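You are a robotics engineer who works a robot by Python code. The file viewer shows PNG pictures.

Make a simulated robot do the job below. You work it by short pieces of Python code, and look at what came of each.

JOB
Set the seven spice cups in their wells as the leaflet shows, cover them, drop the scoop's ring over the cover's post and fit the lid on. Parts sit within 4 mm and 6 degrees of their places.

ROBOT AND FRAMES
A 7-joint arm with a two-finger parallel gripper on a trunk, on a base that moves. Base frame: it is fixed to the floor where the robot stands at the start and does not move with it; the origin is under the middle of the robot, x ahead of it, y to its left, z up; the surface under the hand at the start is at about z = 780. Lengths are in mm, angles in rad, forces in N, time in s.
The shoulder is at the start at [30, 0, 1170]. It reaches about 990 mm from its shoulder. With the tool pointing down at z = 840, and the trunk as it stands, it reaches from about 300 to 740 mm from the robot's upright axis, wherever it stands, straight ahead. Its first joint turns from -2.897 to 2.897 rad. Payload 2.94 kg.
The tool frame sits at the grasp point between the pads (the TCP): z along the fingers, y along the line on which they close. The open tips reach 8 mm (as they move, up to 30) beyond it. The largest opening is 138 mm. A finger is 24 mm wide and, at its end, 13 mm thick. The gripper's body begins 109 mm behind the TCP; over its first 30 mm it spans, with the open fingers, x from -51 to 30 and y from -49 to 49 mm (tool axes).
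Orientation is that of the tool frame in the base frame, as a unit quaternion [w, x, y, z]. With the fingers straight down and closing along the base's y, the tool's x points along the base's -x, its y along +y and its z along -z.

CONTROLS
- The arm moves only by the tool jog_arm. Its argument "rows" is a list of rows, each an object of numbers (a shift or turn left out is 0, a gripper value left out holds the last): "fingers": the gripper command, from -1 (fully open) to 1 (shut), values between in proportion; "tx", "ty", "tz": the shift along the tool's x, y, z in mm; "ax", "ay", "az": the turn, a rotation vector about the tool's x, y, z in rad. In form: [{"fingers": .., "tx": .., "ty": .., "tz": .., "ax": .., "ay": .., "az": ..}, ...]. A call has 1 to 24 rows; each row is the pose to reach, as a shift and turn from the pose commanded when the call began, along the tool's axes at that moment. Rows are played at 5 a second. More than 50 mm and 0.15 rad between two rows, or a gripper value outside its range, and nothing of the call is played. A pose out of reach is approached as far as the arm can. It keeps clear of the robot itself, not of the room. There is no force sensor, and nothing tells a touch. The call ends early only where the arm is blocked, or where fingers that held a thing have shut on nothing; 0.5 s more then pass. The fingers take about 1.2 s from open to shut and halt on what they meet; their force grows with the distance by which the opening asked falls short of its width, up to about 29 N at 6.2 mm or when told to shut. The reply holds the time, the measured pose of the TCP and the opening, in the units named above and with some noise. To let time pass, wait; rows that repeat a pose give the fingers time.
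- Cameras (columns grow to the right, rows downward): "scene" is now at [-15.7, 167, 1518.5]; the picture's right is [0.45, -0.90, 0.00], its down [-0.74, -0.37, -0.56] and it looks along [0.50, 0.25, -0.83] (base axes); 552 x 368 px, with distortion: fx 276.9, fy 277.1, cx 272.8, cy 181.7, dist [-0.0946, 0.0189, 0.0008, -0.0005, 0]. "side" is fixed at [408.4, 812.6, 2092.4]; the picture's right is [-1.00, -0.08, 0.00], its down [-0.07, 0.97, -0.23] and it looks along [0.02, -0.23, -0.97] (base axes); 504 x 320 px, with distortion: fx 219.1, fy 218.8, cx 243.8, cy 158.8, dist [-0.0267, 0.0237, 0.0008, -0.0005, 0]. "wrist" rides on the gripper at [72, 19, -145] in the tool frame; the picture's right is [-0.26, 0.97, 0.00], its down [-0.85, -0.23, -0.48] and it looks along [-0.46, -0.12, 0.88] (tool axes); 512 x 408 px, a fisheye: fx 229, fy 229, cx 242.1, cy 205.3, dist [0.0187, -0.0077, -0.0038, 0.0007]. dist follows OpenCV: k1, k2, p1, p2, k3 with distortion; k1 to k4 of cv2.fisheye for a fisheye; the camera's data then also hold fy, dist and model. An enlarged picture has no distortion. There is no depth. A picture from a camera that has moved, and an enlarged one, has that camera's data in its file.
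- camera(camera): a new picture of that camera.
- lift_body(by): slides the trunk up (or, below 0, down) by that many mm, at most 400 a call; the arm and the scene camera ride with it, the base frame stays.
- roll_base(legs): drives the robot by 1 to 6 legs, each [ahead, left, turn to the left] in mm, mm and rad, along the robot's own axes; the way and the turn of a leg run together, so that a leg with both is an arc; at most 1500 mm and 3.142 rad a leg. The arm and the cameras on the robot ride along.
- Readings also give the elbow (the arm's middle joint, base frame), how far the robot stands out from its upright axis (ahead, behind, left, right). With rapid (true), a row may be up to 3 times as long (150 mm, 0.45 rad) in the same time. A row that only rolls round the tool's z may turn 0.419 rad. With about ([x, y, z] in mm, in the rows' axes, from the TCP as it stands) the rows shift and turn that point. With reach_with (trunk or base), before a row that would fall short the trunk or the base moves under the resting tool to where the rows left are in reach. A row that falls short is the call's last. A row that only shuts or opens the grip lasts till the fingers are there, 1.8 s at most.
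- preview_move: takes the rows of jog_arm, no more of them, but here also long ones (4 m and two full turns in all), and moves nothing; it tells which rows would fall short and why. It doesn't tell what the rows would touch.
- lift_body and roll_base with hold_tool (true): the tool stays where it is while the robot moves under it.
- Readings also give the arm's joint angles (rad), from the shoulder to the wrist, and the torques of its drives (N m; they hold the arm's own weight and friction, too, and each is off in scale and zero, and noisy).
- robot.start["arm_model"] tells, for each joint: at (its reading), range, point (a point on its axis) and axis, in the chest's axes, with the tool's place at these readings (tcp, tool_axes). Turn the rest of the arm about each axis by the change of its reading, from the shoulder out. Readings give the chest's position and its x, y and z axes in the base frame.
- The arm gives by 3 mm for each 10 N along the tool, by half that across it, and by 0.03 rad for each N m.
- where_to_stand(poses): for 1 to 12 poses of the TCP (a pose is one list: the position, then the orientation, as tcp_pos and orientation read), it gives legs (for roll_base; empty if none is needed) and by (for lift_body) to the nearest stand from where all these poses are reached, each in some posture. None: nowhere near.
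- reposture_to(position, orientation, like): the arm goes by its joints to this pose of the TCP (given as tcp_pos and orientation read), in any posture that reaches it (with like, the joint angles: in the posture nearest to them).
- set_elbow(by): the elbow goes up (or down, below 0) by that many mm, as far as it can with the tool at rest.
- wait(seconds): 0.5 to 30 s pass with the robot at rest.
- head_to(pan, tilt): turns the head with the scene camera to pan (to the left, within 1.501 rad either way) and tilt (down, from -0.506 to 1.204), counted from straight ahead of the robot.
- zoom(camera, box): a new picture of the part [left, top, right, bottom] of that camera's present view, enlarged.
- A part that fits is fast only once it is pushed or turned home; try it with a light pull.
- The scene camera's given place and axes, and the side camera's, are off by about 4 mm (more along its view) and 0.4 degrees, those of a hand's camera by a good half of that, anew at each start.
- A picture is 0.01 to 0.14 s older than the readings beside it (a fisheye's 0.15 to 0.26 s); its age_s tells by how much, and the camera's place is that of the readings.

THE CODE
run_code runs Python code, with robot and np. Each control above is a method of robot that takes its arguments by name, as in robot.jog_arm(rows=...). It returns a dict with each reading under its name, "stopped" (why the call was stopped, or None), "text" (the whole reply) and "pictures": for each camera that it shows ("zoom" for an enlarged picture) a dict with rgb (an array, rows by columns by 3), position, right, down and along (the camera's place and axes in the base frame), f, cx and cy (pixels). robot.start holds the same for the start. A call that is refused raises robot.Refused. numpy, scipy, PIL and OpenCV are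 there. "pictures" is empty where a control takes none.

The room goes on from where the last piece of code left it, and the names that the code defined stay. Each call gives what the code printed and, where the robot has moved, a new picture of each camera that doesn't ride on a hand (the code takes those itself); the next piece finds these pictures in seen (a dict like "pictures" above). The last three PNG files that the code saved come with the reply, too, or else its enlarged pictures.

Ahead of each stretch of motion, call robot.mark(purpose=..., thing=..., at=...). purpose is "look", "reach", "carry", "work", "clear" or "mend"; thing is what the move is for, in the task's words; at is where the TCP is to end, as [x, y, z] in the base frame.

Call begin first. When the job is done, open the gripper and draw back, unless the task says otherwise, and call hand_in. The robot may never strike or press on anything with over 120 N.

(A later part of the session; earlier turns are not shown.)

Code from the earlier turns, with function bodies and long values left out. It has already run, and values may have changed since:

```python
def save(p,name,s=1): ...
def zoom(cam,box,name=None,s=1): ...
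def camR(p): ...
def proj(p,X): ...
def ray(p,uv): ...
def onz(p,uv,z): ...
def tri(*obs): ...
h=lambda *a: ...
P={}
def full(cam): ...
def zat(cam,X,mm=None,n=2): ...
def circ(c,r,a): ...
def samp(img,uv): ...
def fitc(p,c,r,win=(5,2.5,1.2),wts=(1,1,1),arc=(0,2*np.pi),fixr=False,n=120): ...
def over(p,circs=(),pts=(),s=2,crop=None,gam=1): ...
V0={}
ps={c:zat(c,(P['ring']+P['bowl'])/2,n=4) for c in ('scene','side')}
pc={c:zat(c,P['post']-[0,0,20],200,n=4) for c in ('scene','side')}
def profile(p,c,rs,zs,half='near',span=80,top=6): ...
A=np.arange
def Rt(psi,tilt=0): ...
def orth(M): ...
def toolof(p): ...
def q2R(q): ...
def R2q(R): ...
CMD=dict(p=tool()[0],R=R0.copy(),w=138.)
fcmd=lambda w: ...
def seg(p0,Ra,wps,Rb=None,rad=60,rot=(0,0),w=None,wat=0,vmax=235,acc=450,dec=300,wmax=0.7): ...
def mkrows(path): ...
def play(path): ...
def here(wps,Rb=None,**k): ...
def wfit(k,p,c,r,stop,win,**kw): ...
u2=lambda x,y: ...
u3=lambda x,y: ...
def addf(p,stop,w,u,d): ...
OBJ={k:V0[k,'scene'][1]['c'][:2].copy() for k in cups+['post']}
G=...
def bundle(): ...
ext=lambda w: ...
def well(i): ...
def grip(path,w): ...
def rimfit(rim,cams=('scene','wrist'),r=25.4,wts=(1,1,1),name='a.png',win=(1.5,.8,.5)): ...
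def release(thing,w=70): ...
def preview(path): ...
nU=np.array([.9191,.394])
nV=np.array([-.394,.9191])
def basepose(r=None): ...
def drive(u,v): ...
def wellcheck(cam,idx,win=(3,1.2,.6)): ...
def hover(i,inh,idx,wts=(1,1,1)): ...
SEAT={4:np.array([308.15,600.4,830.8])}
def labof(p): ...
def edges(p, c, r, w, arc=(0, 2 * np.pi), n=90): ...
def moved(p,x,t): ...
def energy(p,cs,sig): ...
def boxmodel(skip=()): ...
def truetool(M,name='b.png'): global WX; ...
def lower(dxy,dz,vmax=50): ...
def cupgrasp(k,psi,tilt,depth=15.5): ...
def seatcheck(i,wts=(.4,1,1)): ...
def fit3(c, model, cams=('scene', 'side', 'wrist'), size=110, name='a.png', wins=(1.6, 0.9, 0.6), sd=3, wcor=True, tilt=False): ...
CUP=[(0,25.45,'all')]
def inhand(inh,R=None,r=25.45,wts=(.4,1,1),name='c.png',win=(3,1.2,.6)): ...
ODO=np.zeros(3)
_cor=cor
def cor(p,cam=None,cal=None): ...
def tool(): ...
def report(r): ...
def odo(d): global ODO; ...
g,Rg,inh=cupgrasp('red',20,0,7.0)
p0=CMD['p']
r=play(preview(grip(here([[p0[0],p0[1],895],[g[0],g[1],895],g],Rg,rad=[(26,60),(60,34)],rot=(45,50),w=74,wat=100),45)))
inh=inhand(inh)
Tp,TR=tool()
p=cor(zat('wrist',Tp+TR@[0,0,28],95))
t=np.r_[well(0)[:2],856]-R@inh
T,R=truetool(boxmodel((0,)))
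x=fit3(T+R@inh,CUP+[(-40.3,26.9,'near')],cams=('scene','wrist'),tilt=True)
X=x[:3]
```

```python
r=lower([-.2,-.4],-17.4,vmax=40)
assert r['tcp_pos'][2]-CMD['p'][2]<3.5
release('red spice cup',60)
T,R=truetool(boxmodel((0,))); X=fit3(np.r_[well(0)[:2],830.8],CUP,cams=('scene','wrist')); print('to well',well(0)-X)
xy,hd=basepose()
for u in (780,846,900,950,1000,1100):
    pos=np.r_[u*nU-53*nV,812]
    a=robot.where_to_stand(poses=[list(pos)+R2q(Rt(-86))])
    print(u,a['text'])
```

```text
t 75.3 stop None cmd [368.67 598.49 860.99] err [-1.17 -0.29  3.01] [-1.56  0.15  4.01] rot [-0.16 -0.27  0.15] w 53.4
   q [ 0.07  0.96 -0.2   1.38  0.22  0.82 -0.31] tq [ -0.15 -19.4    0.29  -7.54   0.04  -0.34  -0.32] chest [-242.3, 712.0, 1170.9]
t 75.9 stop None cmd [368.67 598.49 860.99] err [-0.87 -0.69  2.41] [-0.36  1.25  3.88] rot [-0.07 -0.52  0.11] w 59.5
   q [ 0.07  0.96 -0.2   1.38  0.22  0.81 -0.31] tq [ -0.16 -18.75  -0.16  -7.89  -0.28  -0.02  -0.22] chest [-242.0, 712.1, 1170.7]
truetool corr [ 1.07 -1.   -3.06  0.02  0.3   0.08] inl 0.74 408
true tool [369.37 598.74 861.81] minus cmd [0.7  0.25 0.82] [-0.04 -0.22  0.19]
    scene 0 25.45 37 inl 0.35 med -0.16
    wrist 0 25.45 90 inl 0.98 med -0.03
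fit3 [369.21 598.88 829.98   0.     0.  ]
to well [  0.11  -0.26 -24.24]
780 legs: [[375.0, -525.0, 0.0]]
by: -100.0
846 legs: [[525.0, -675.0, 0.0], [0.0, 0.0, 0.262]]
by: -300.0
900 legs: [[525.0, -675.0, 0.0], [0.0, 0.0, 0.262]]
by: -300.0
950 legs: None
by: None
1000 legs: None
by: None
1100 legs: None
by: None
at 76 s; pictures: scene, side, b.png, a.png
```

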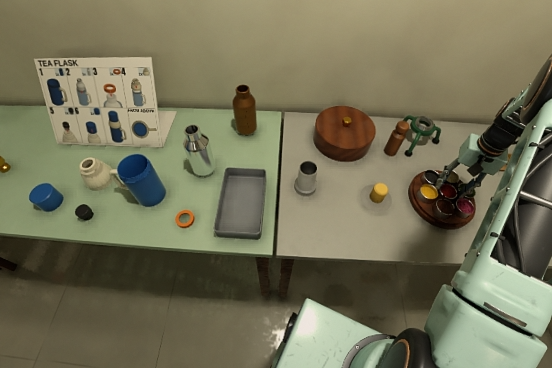

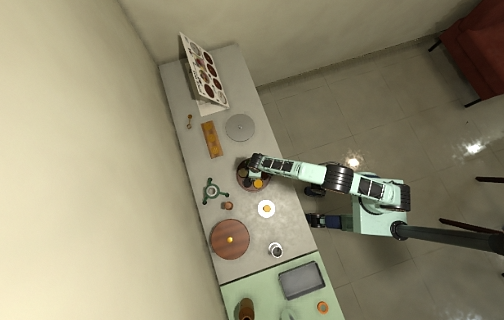

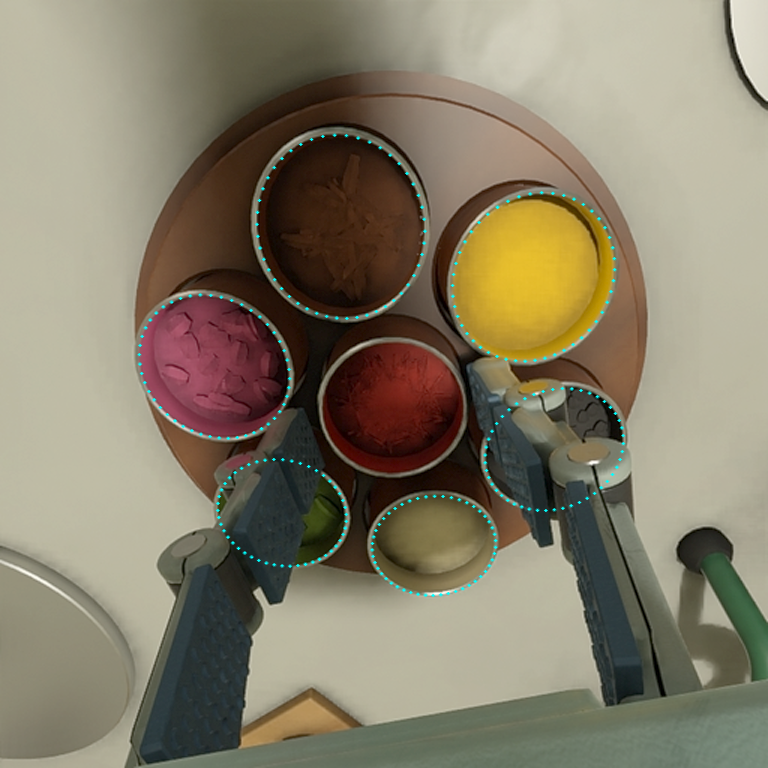

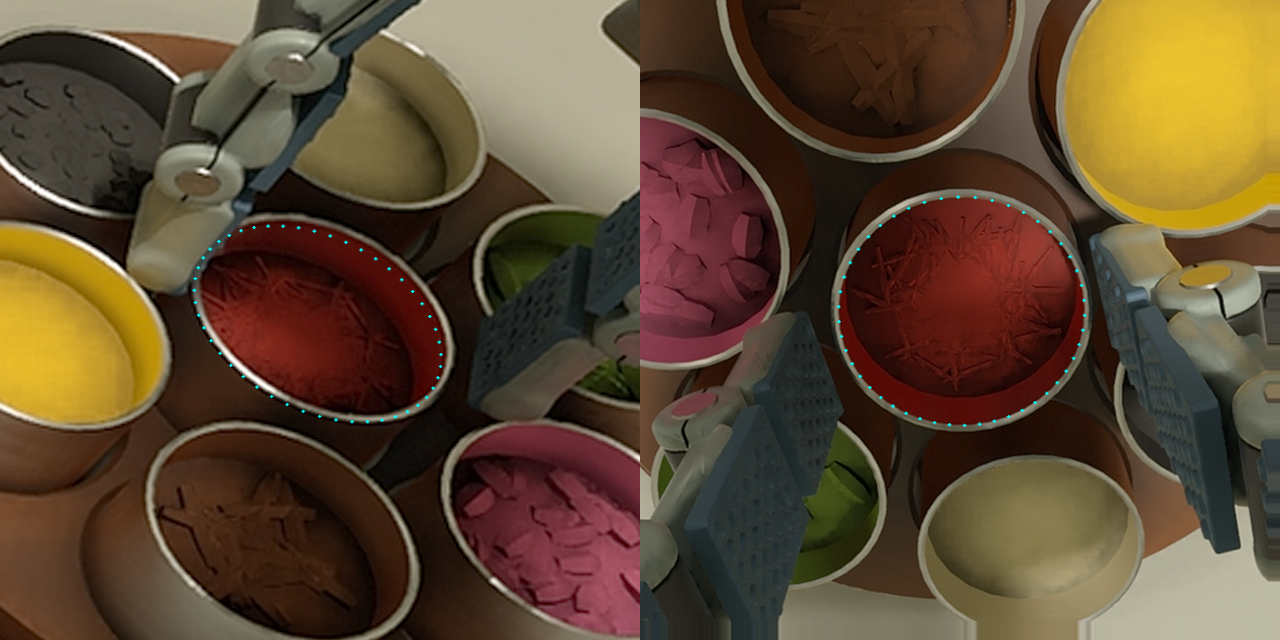

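```python
SEAT[0]=np.r_[X[:2],830.8]
def ws(poses):
    a=robot.where_to_stand(poses=poses)
    if a['legs'] is None: return None
    d=np.sum([l for l in a['legs']] or [[0,0,0]],0); q=xy+d[:2]; return round(q@nU),round(q@nV),d[2],a['by']
for v in (750,400,100):
    for u in (820,860,900,940,1000,1100,1250):
        print(v,u,ws([list(np.r_[u*nU+v*nV,900])+R2q(Rt(23))]))
o=[]
for k,r in (('ring',11.2),('bowl',13.3)):
    for cam in ('scene','side'):
        p=cor(ps[cam]); 
        c=P[k]+[-1.8,2.6,5.3]; print(k,cam,fitc(p,c,14.5,win=(2,1,.6))['c'])
cs=[(P['ring']+[-1.8,2.6,5.3],14.5),(P['ring']+[-1.8,2.6,5.3],11.2),(P['bowl']+[-1.8,2.6,6],14.5)]
save(np.hstack([over(cor(ps[c]),cs,s=5 if c=='scene' else 8,crop=((P['ring']+P['bowl'])/2,900)) for c in ps]),'a.png')
zoom('side',[165,70,240,135],'b.png',2.5)
```

```text
750 820 (166, 622, np.float64(0.0), 0.0)
750 860 (166, 622, np.float64(0.262), 0.0)
750 900 None
750 940 None
750 1000 None
750 1100 None
750 1250 None
400 820 (216, 356, np.float64(0.262), 0.0)
400 860 (216, 356, np.float64(0.262), 0.0)
400 900 (216, 356, np.float64(0.262), 0.0)
400 940 None
400 1000 None
400 1100 None
400 1250 None
100 820 (226, 188, np.float64(0.262), 0.0)
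100 860 (226, 188, np.float64(0.262), 0.0)
100 900 (226, 188, np.float64(0.262), 0.0)
100 940 None
100 1000 None
100 1100 None
100 1250 None
ring scene [795.2  320.11 791.55]
ring side [796.81 320.76 791.55]
bowl scene [797.97 254.12 790.8 ]
bowl side [799.68 255.37 790.8 ]
at 76 s; pictures: scene, side, a.png, b.png
```

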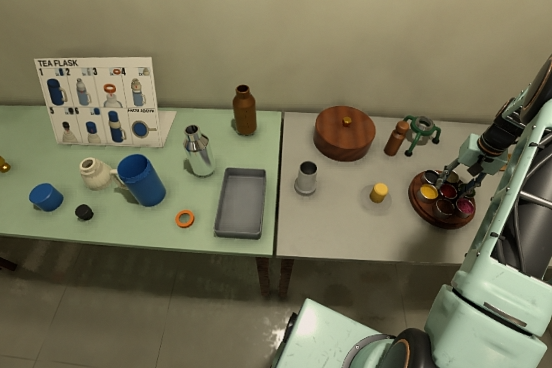

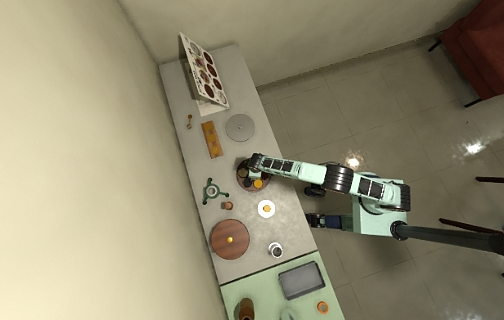

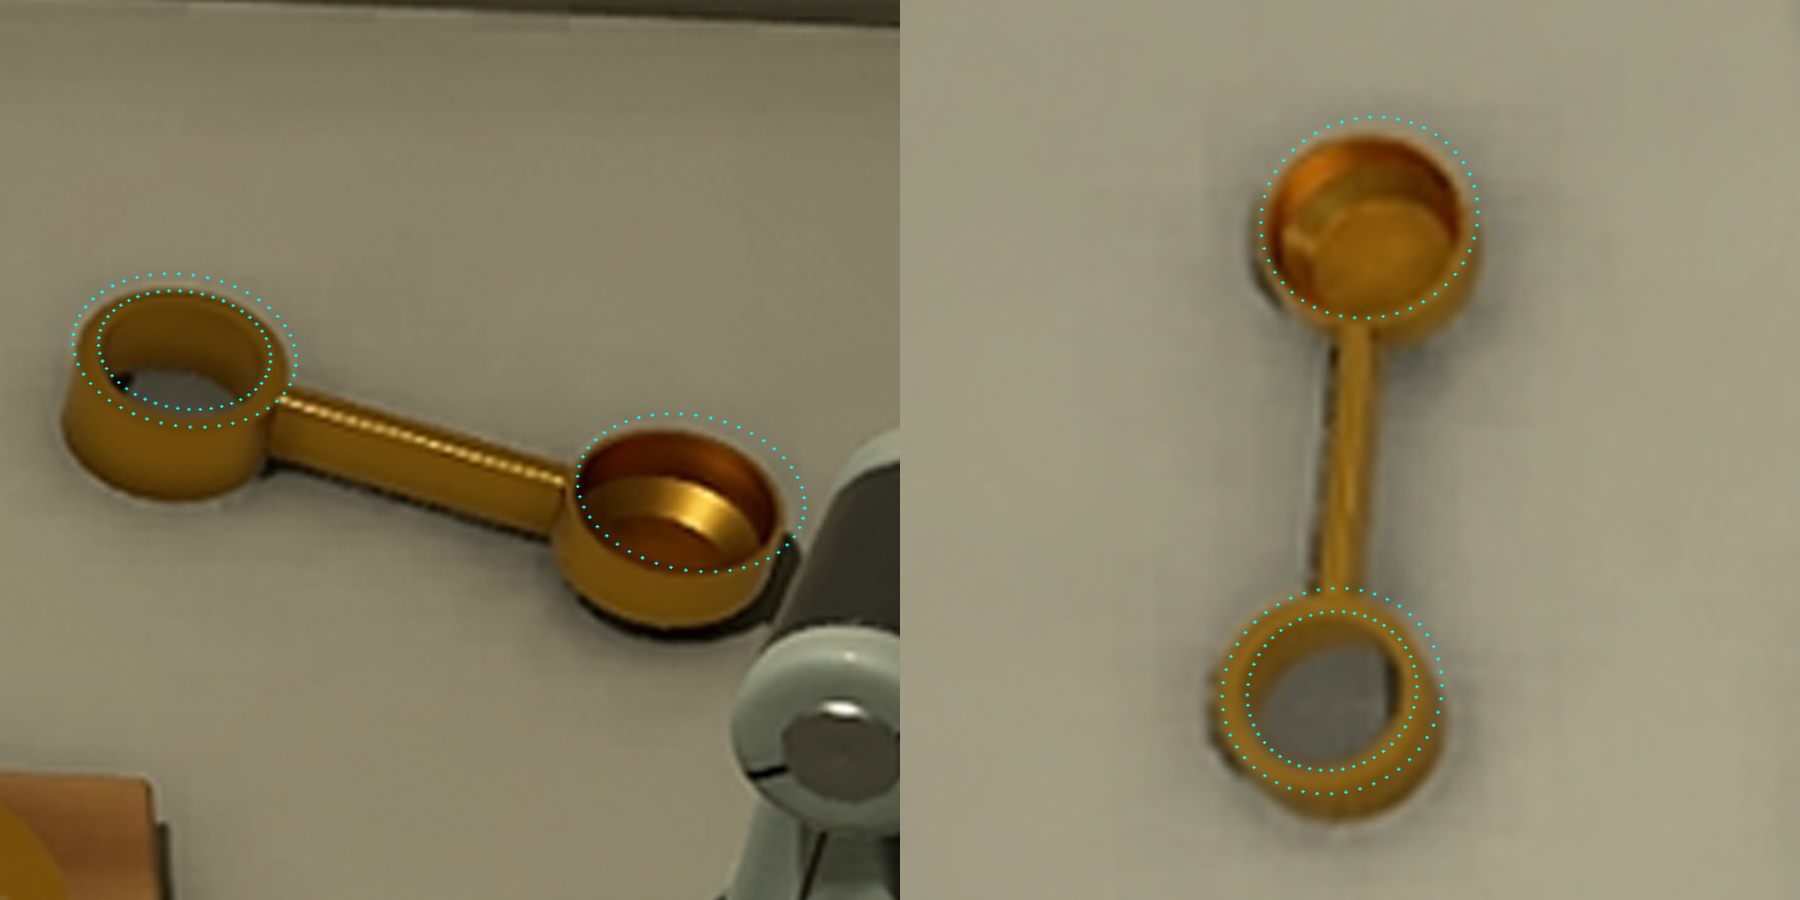

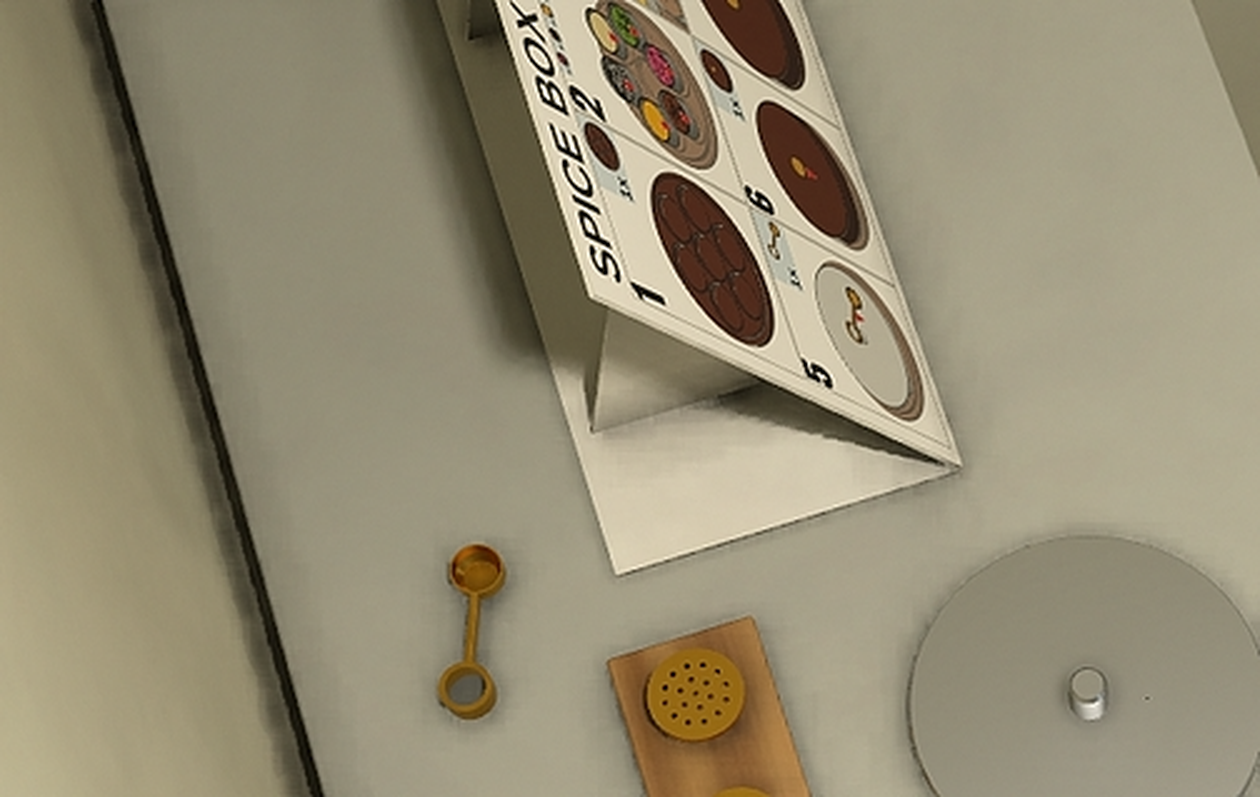

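```python
play(here([CMD['p']+[0,0,55]],w=44,wat=12))
def drive_hold(u,v):
    xy,hd=basepose(); d=u*nU+v*nV-(xy-ODO[:2]); c,s=np.cos(hd),np.sin(hd)
    r=robot.roll_base(legs=[[float(c*d[0]+s*d[1]),float(-s*d[0]+c*d[1]),0.]],hold_tool=True)
    report(r); xy,hd=basepose(); print('base',r['robot x, y, heading'],'u,v',xy@nU,xy@nV,r['stands out'])
    if r['stopped']: print(r['text']); raise RuntimeError('stopped')
robot.mark(purpose='reach',thing='cover',at=[*OBJ['post'],824])
drive_hold(165,105)
c=np.r_[OBJ['post'],G['zp']]
for cam in ('scene','side'):
    p=cor(zat(cam,c)); f=fitc(p,c,7.9,win=(1.2,.8,.5)); print(cam,f['c']-c,f['r'],f['inl'])
    if cam=='scene': save(over(p,[(c,7.9)],s=2),'a.png')
save(over(cor(zat('scene',SEAT[0],220)),[(s,25.45) for s in SEAT.values()],s=2.5),'c.png')
```

```text
t 77.1 stop None cmd [368.67 598.49 915.99] err [-1.77 -0.59  0.61] [-2.05  1.24  0.51] rot [0.17 0.19 0.11] w 43.4
   q [ 0.06  0.88 -0.21  1.37  0.2   0.92 -0.3 ] tq [ -0.08 -21.44  -0.48  -9.93  -0.28   0.2   -0.28] chest [-241.7, 711.8, 1171.4]
t 90.5 stop None cmd [368.67 598.49 915.99] err [-1.97 -0.29  0.11] [-1.73  0.1  -0.63] rot [ 0.    0.11 -0.15] w 43.4
   q [-1.26  0.66 -0.22  1.81  0.21  0.7   0.95] tq [ -0.32 -17.84  -0.19  -8.5   -0.26   0.18  -0.22] chest [111.3, 161.5, 1169.3]
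base [114.6, 163.6, -0.005] u,v 165.92683 104.58245 [310.0, 283.0, 491.0, 283.0]
scene [0.71 1.35 0.  ] 6.8712668210979375 0.7083333333333334
side [-0.13  0.03  0.  ] 7.851992385024707 0.9666666666666667
at 90 s; pictures: scene, side, a.png, c.png
```

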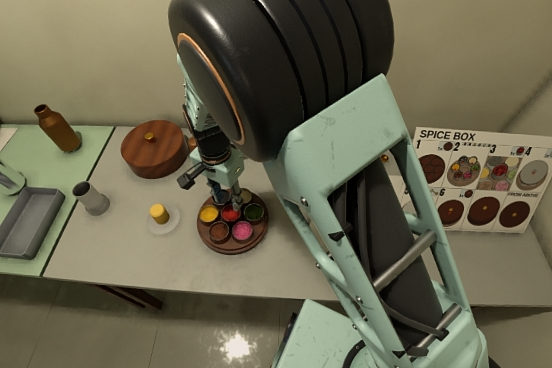

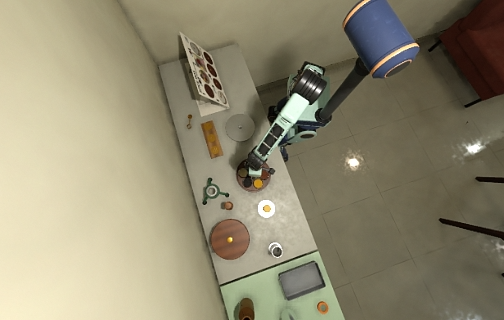

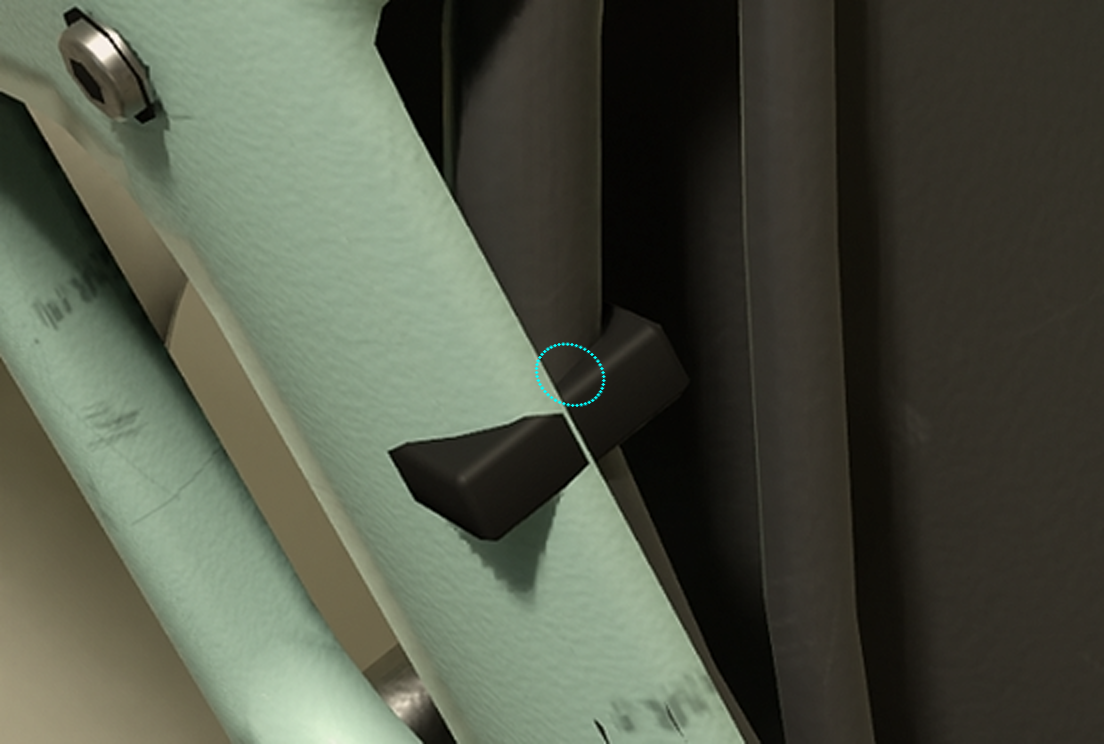

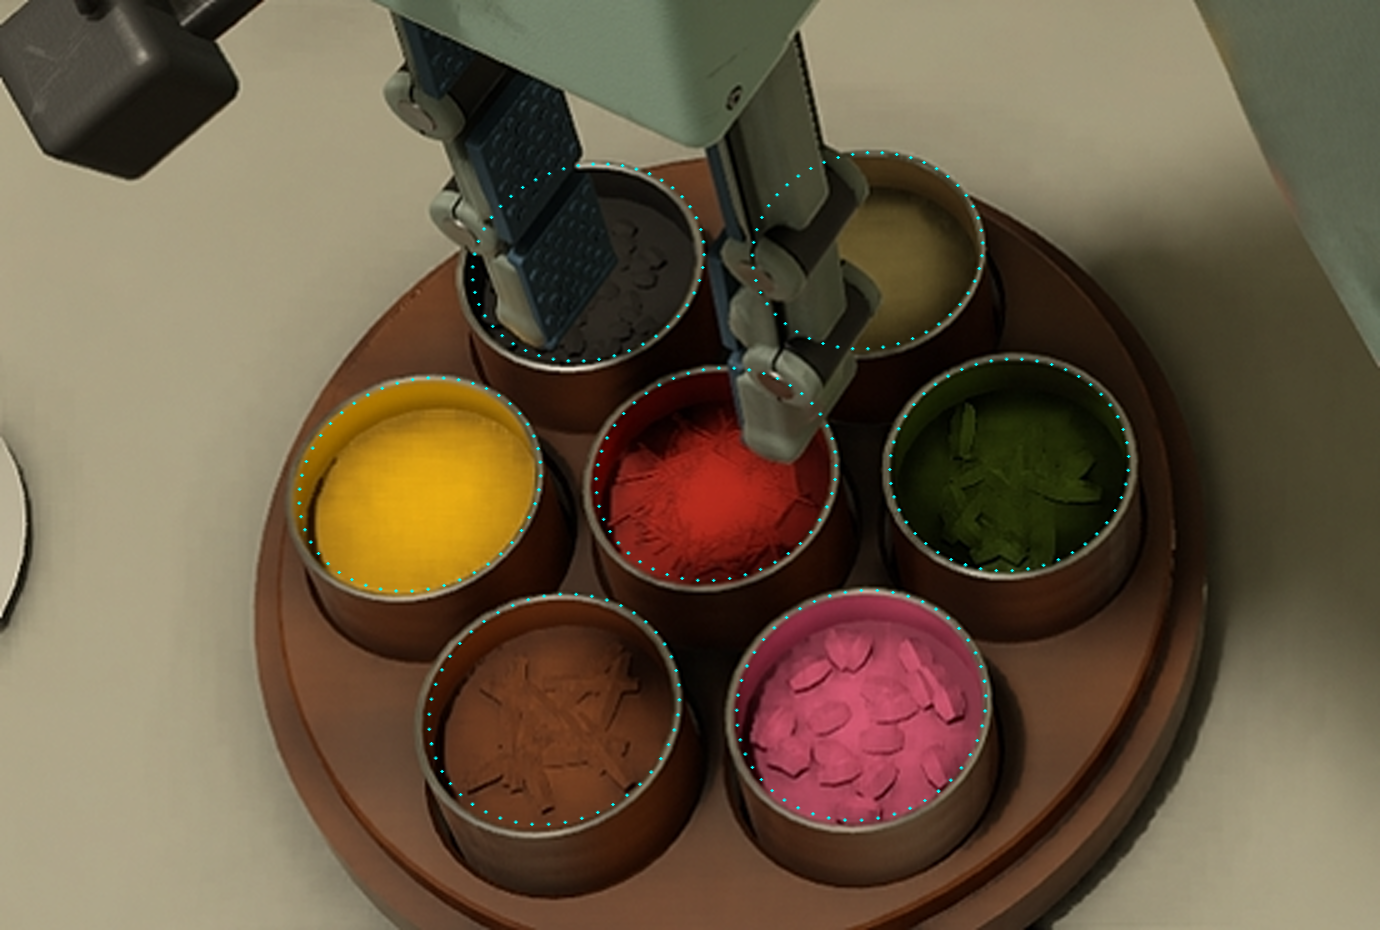

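```python
d=[]
for i in (0,3,4,5,6):
    f=fitc(cor(zat('scene',SEAT[i])),SEAT[i]-[1,0,0],25.45,win=(1,.6,.5),wts=(.4,1,1)); print(i,f['c']-SEAT[i],round(f['r'],2),f['inl']); d.append(f['c']-SEAT[i])
odo(np.median(d,0)); print('ODO',ODO)
T,R=truetool(boxmodel(),None)
CMD['p']=T.copy()
c=np.r_[OBJ['post'],G['zp']]
for p in (_cor(pc['scene']),_cor(V0['post','wrist'][0])):
    print('cover near',profile(p,c,A(88,98,.1),A(775,795,.2),'near',100,4),'far',profile(p,c,A(88,98,.1),A(775,795,.2),'far',100,3),'post',profile(p,c,A(8.5,11,.1),A(782,812,.2),'near',88,3))
g=np.r_[OBJ['post'],823]; Rg=Rt(-15)
r=play(preview(grip(here([[g[0],g[1],900],g],Rg,rad=[(90,45)],rot=(0,50)),8)))
CG={cam:cor(zat(cam,c-[0,0,20],215)) for cam in ('scene','wrist')}
save(over(CG['scene'],s=2),'a.png'); save(over(CG['wrist'],s=1.5),'b.png')
for i in range(7):
    o=[]
    for cam in ('scene','side'):
        p=cor(zat(cam,SEAT[i])); f=fitc(p,SEAT[i],25.45,win=(1,.6,.5),wts=(.4,1,1)); o.append((p,proj(p,f['c'])))
    X,e=tri(*o); print(i,X-well(i)*[1,1,0],e)
```

```text
0 [-1.39  0.24  0.  ] 25.54 0.95
3 [-1.16  0.63  0.  ] 25.61 0.9916666666666667
4 [-1.63  0.37  0.  ] 25.52 1.0
5 [-1.18 -0.18  0.  ] 25.57 1.0
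6 [-0.73  0.38  0.  ] 26.35 0.85
ODO [0.92 0.17 0.  ]
truetool corr [ 0.66  0.6  -1.53  0.04 -0.17  0.13] inl 0.7 505
true tool [368.78 598.81 913.84] minus cmd [-1.08  0.69 -2.15] [ 0.04 -0.06 -0.02]
cover near [(789.4, 93.2, 6.8), (778.6, 93.9, 5.9), (787.2, 93.7, 5.8), (783.2, 96.9, 5.7)] far [(787.0, 93.7, 4.9), (782.8, 96.5, 4.3), (787.6, 95.8, 3.1)] post [(809.4, 9.7, 6.0), (785.4, 8.5, 4.9), (787.8, 10.0, 4.7)]
cover near [(789.0, 92.7, 9.1), (782.0, 94.1, 4.9), (780.0, 96.6, 3.7), (785.0, 94.9, 3.6)] far [(788.0, 92.9, 6.1), (783.0, 94.0, 3.7), (775.0, 97.6, 3.5)] post [(811.0, 10.1, 7.5), (787.6, 9.5, 6.3), (811.8, 8.5, 4.3)]
13 every row is in reach
t 93.9 stop None cmd [473.71 302.03 823.  ] err [-0.42 -0.    1.1 ] [-1.71  0.18  1.29] rot [ 0.13  0.38 -0.2 ] w 20.3
   q [-0.51  0.68 -0.12  2.24  0.33  0.24  0.35] tq [ -0.44 -15.22  -0.1   -4.15  -0.24   0.23  -0.17] chest [111.3, 161.5, 1169.3]
0 [ -0.18   0.14 830.47] [0.0, 0.0]
1 [  0.37   0.97 830.24] [0.1, 0.1]
2 [ -0.63   0.54 830.81] [0.1, 0.1]
3 [ -0.44   0.8  830.8 ] [0.1, 0.1]
4 [  0.42   0.19 830.56] [0.1, 0.1]
5 [  0.07  -1.48 830.23] [0.1, 0.1]
6 [  0.76  -0.73 830.56] [0.1, 0.1]
at 94 s; pictures: scene, side, a.png, b.png
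```

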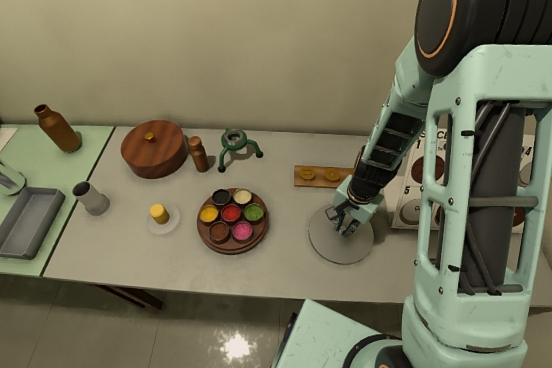

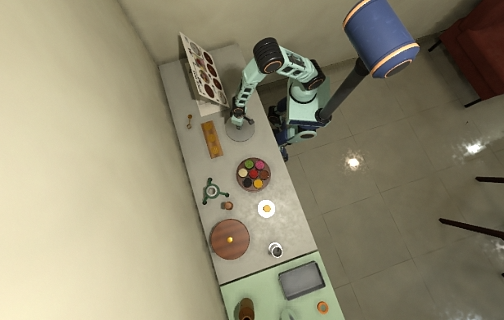

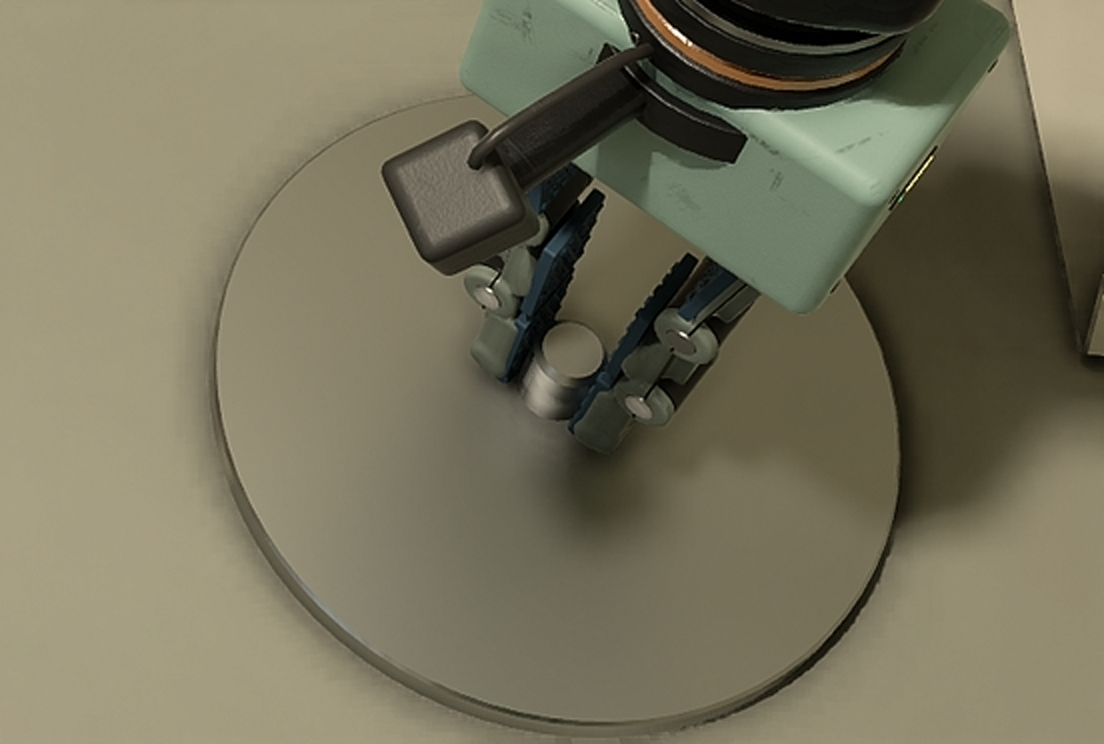

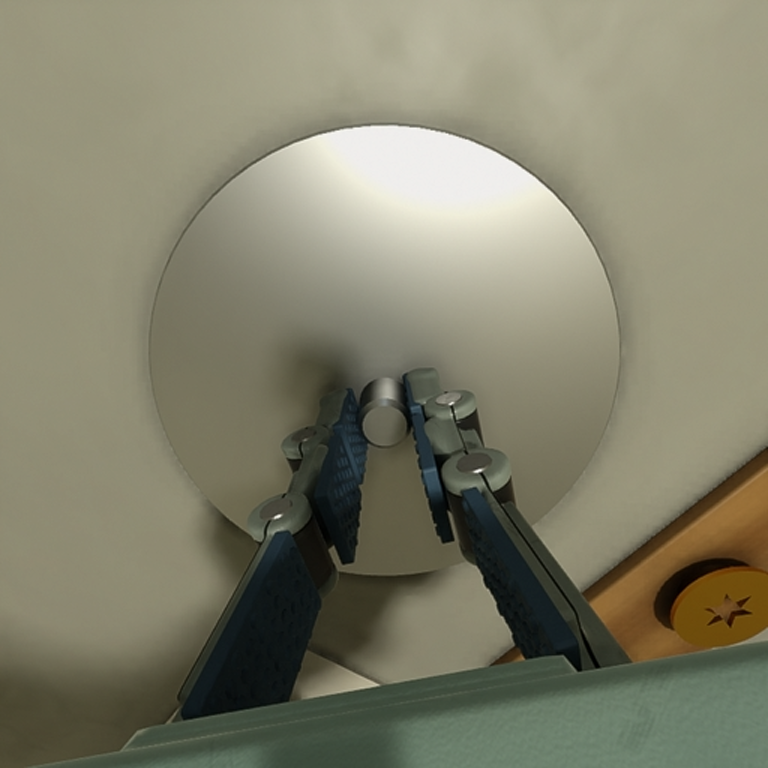

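```python
t=np.r_[well(0)[:2],823+58]
robot.mark(purpose='carry',thing='cover',at=[t[0],t[1],868])
play(preview(here([g+[0,0,84],t+[0,0,26],t],rad=[(45,45),(45,18)])))
COV=[(0,7.92,'all'),(-22.7,93.0,'near'),(-24.5,93.8,'far'),(-33.2,93.95,'near')]
x=fit3(np.r_[t[:2],811.9+58],COV,cams=('scene','side'),size=230,tilt=True); print('to box',well(0)-x[:3])
p=cor(zat('scene',x[:3]-[0,0,45],250)); save(over(p,[(x[:3]+[0,0,dz],r) for dz,r,s in COV]+[(np.r_[well(0)[:2],806.2],97.2),(np.r_[well(0)[:2],797.7],104.3)],s=3,gam=.7),'b.png')
print(profile(p,well(0),A(94,108,.1),A(790,810,.2),'near',85,4))
f=fitc(cor(zat('scene',x[:3])),x[:3],7.92,win=(1.2,.8,.5),fixr=True); print(f['c'],f['inl'])
```

```text
13 every row is in reach
t 96.8 stop None cmd [369.32 598.62 881.  ] err [0.66 1.11 2.2 ] [-1.16  0.92  2.14] rot [ 0.09  0.37 -0.16] w 20.3
   q [-1.29  0.73 -0.26  1.8   0.3   0.65  1.11] tq [ -0.45 -19.53  -0.97  -7.75  -0.07   0.03  -0.31] chest [111.4, 161.7, 1169.7]
    scene 0 7.92 58 inl 0.36 med -0.12
    scene -22.7 93.0 90 inl 0.94 med 0.05
    scene -24.5 93.8 46 inl 0.98 med -0.05
    scene -33.2 93.95 90 inl 0.93 med -0.05
    side 0 7.92 15 inl 0.67 med -0.12
    side -22.7 93.0 89 inl 0.97 med -0.05
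    side -24.5 93.8 49 inl 0.67 med -0.09
    side -33.2 93.95 17 inl 0.88 med 0.00
fit3 [369.14 599.66 868.19  -0.45  -0.23]
to box [  0.18  -1.04 -62.45]
[(796.6, 97.5, 6.9), (805.4, 97.6, 6.8), (801.0, 96.1, 6.4), (795.8, 104.3, 6.2)]
[369.27 599.88 868.19] 0.825
at 97 s; pictures: scene, side, a.png, b.png
```

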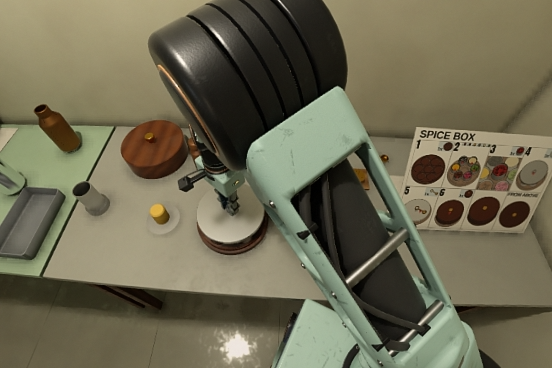

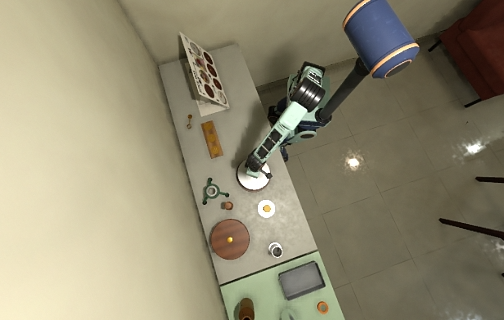

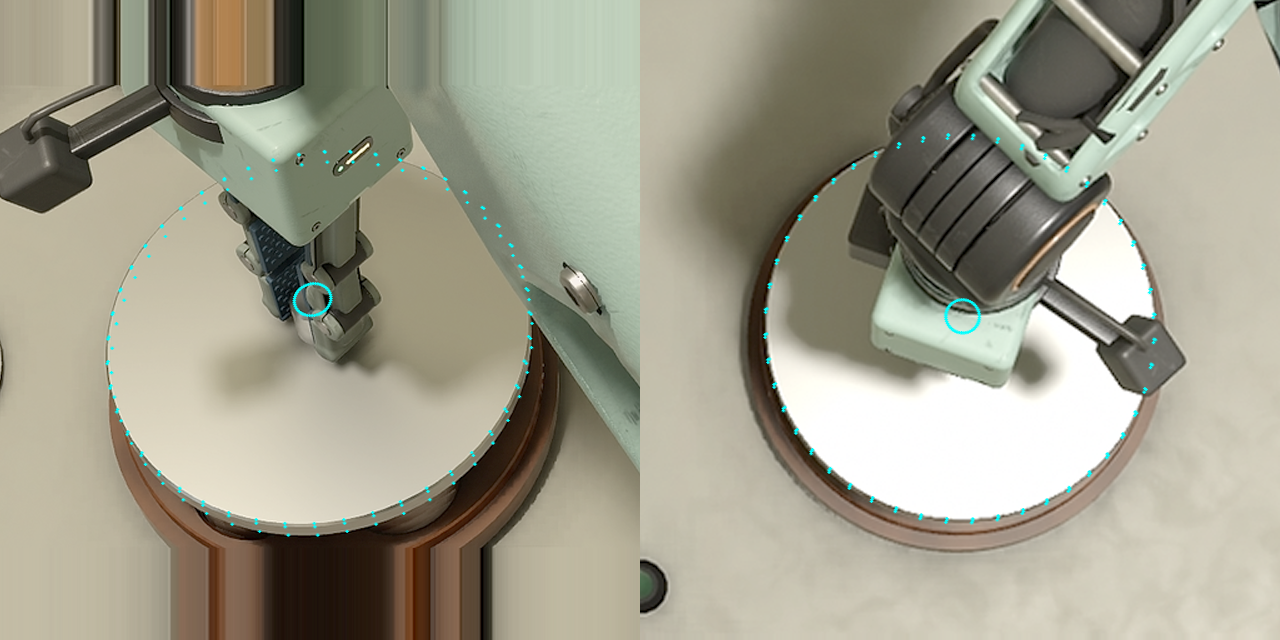

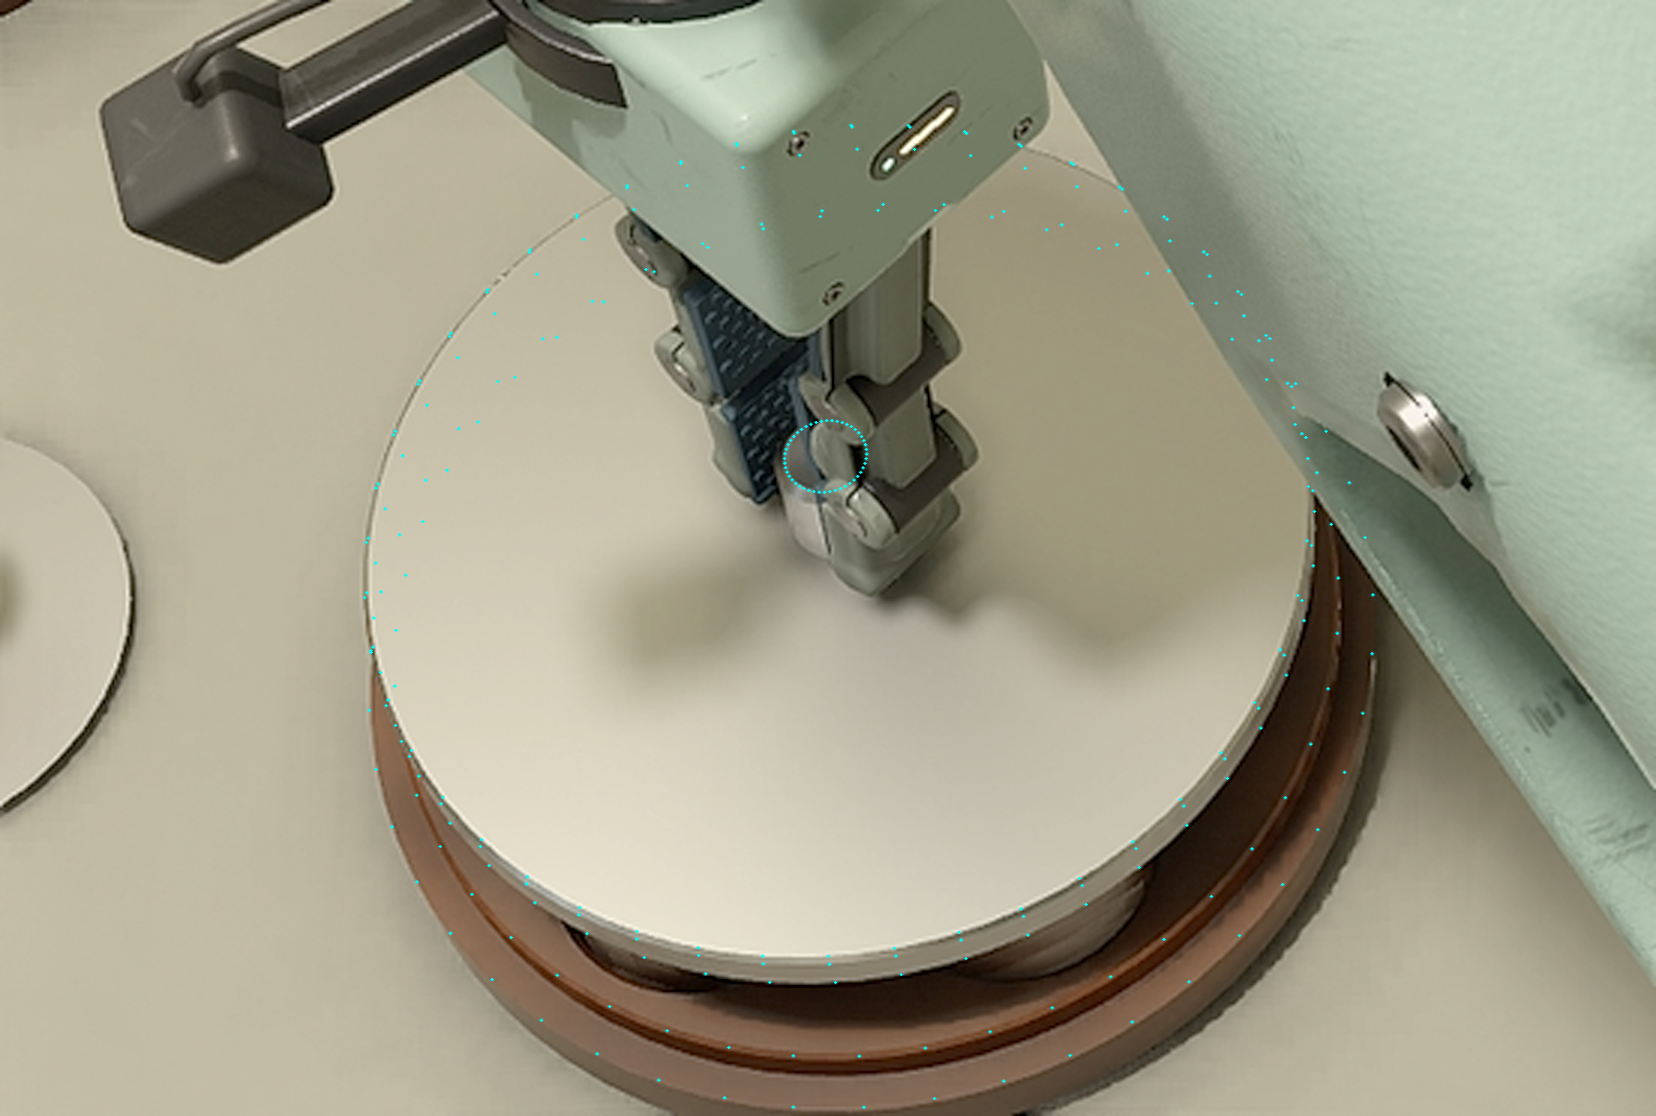

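```python
r=lower([.1,-1.0],-12,vmax=25)
x=fit3(np.r_[well(0)[:2],856.7],COV[1:],cams=('scene','side'),size=230,tilt=True); print('to box',well(0)-x[:3])
p=cor(zat('scene',x[:3]-[0,0,45],250)); save(over(p,s=2.5,gam=.7),'b.png')
```

```text
t 97.8 stop None cmd [369.42 597.62 869.  ] err [ 0.16 -0.09  2.1 ] [-0.51  0.51  1.91] rot [ 0.15  0.35 -0.15] w 20.3
   q [-1.28  0.76 -0.26  1.8   0.31  0.62  1.1 ] tq [  0.15 -18.3   -0.55  -7.69  -0.24   0.03  -0.3 ] chest [111.3, 161.5, 1169.5]
    scene -22.7 93.0 90 inl 0.98 med 0.01
    scene -24.5 93.8 43 inl 0.77 med -0.04
    scene -33.2 93.95 90 inl 0.88 med -0.09
    side -22.7 93.0 90 inl 0.93 med -0.04
    side -24.5 93.8 33 inl 0.79 med -0.15
    side -33.2 93.95 35 inl 0.89 med -0.04
fit3 [369.51 598.6  856.66  -0.43  -0.17]
to box [ -0.19   0.02 -50.92]
at 98 s; pictures: scene, side, a.png, b.png
```

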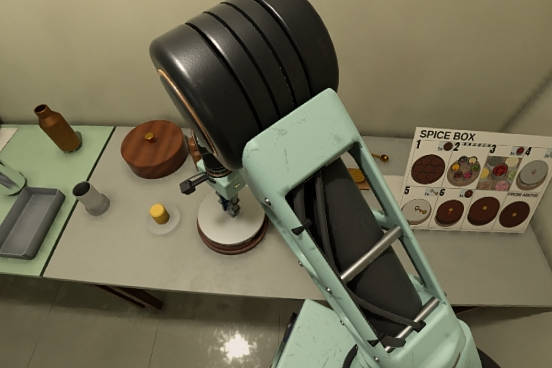

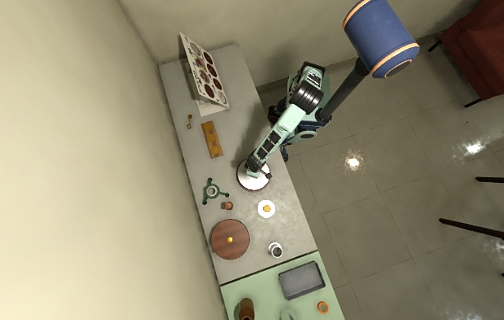

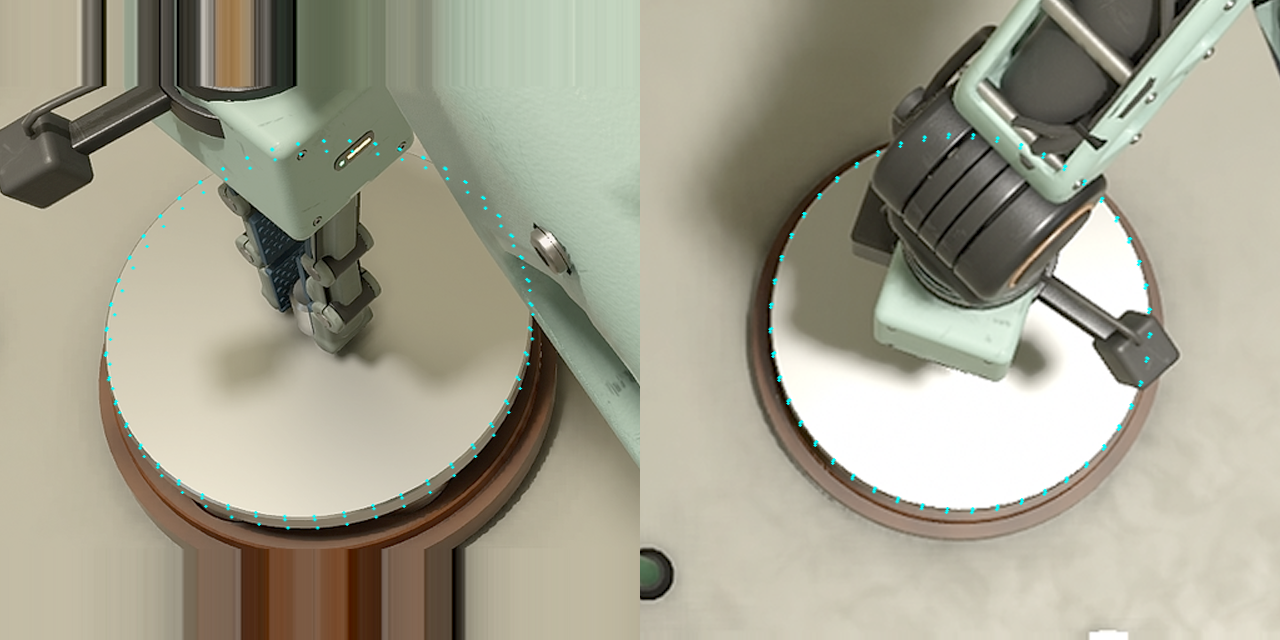

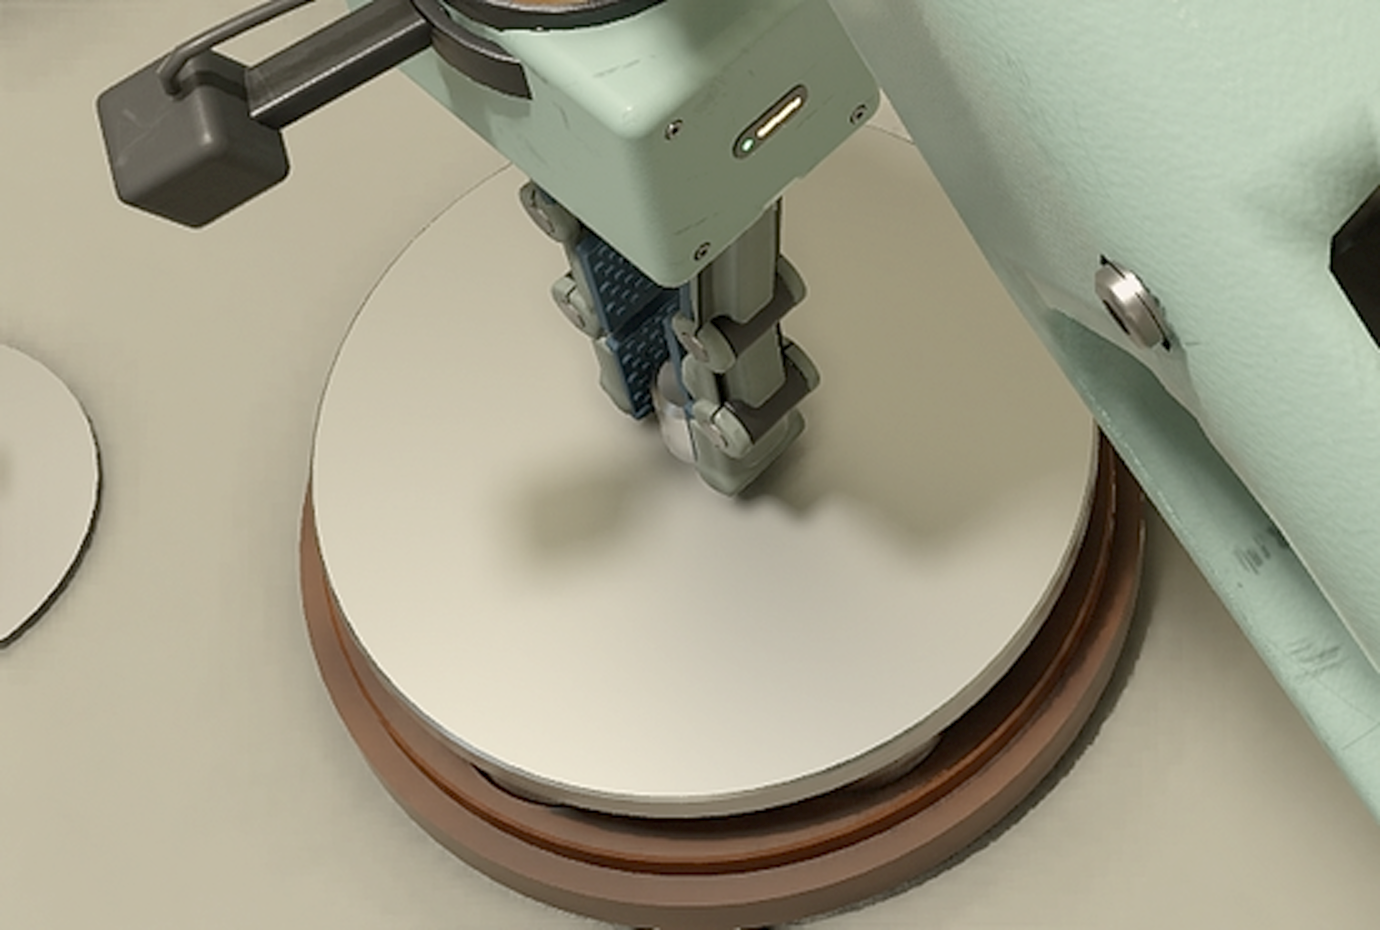

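```python
release('cover',34)
ring=np.array([796.3,320.5,790.5]); bowl=np.array([799.5,255.3,790.5])
psi=np.degrees(np.arctan2(*(bowl-ring)[[1,0]])); print(psi)
g=np.r_[((ring+bowl)/2)[:2],810.5]; Rg=Rt(psi)
robot.mark(purpose='reach',thing='scoop',at=g.tolist())
p0=CMD['p']
r=play(preview(here([[p0[0],p0[1],925],[g[0],g[1],890],g+[0,0,18]],Rg,rad=[(28,70),(70,36)],rot=(45,50),w=20,wat=150)))
print(r['elbow'])
x=fit3(np.r_[well(0)[:2],856.3],COV,cams=('scene','side'),size=230,tilt=True,name='c.png'); POST=x[:3].copy()
cs=[(ring,14),(ring,11),(bowl,14)]
SC={c:cor(zat(c,(ring+bowl)/2,120 if c=='wrist' else None,n=3)) for c in ('scene','side','wrist')}
tips=[CMD['p']+Rg@[sx*11.7,sy*10,29.3] for sx in(1,-1) for sy in (1,-1)]
save(np.hstack([over(SC[c],cs,tips,s=4 if c=='scene' else 6,crop=((ring+bowl)/2,800),gam=.7) for c in ('scene','side')]),'a.png')
save(over(SC['wrist'],cs,s=2,gam=.7),'b.png')
```

```text
t 98.6 stop None cmd [369.42 597.62 869.  ] err [ 0.16 -0.09  2.  ] [-0.4   0.53  1.81] rot [ 0.16  0.35 -0.15] w 33.8
   q [-1.28  0.76 -0.26  1.8   0.31  0.62  1.1 ] tq [ -0.03 -18.62  -0.59  -7.28  -0.16   0.09  -0.26] chest [111.3, 161.5, 1169.5]
-87.19019186392968
17 every row is in reach
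t 102.3 stop None cmd [797.9 287.9 828.5] err [-0.32 -0.67  1.3 ] [ 0.35 -0.89  1.84] rot [ 0.01  0.2  -0.03] w 19.9
   q [-0.39  1.3  -0.5   0.85  0.55  1.09  1.49] tq [ -0.4  -26.09  -1.89  -9.06  -0.1    0.04  -0.31] chest [111.4, 161.5, 1169.5]
[475.0, 283.7, 1236.2]
    scene 0 7.92 90 inl 0.60 med 0.14
    scene -22.7 93.0 90 inl 0.79 med 0.11
    scene -24.5 93.8 76 inl 0.68 med -0.10
    scene -33.2 93.95 88 inl 0.78 med -0.05
    side 0 7.92 90 inl 0.93 med 0.09
    side -22.7 93.0 90 inl 0.90 med -0.03
    side -24.5 93.8 30 inl 0.87 med -0.18
    side -33.2 93.95 48 inl 0.85 med -0.09
fit3 [369.52 598.58 857.06  -0.19   0.68]
at 102 s; pictures: scene, side, c.png, a.png, b.png
```

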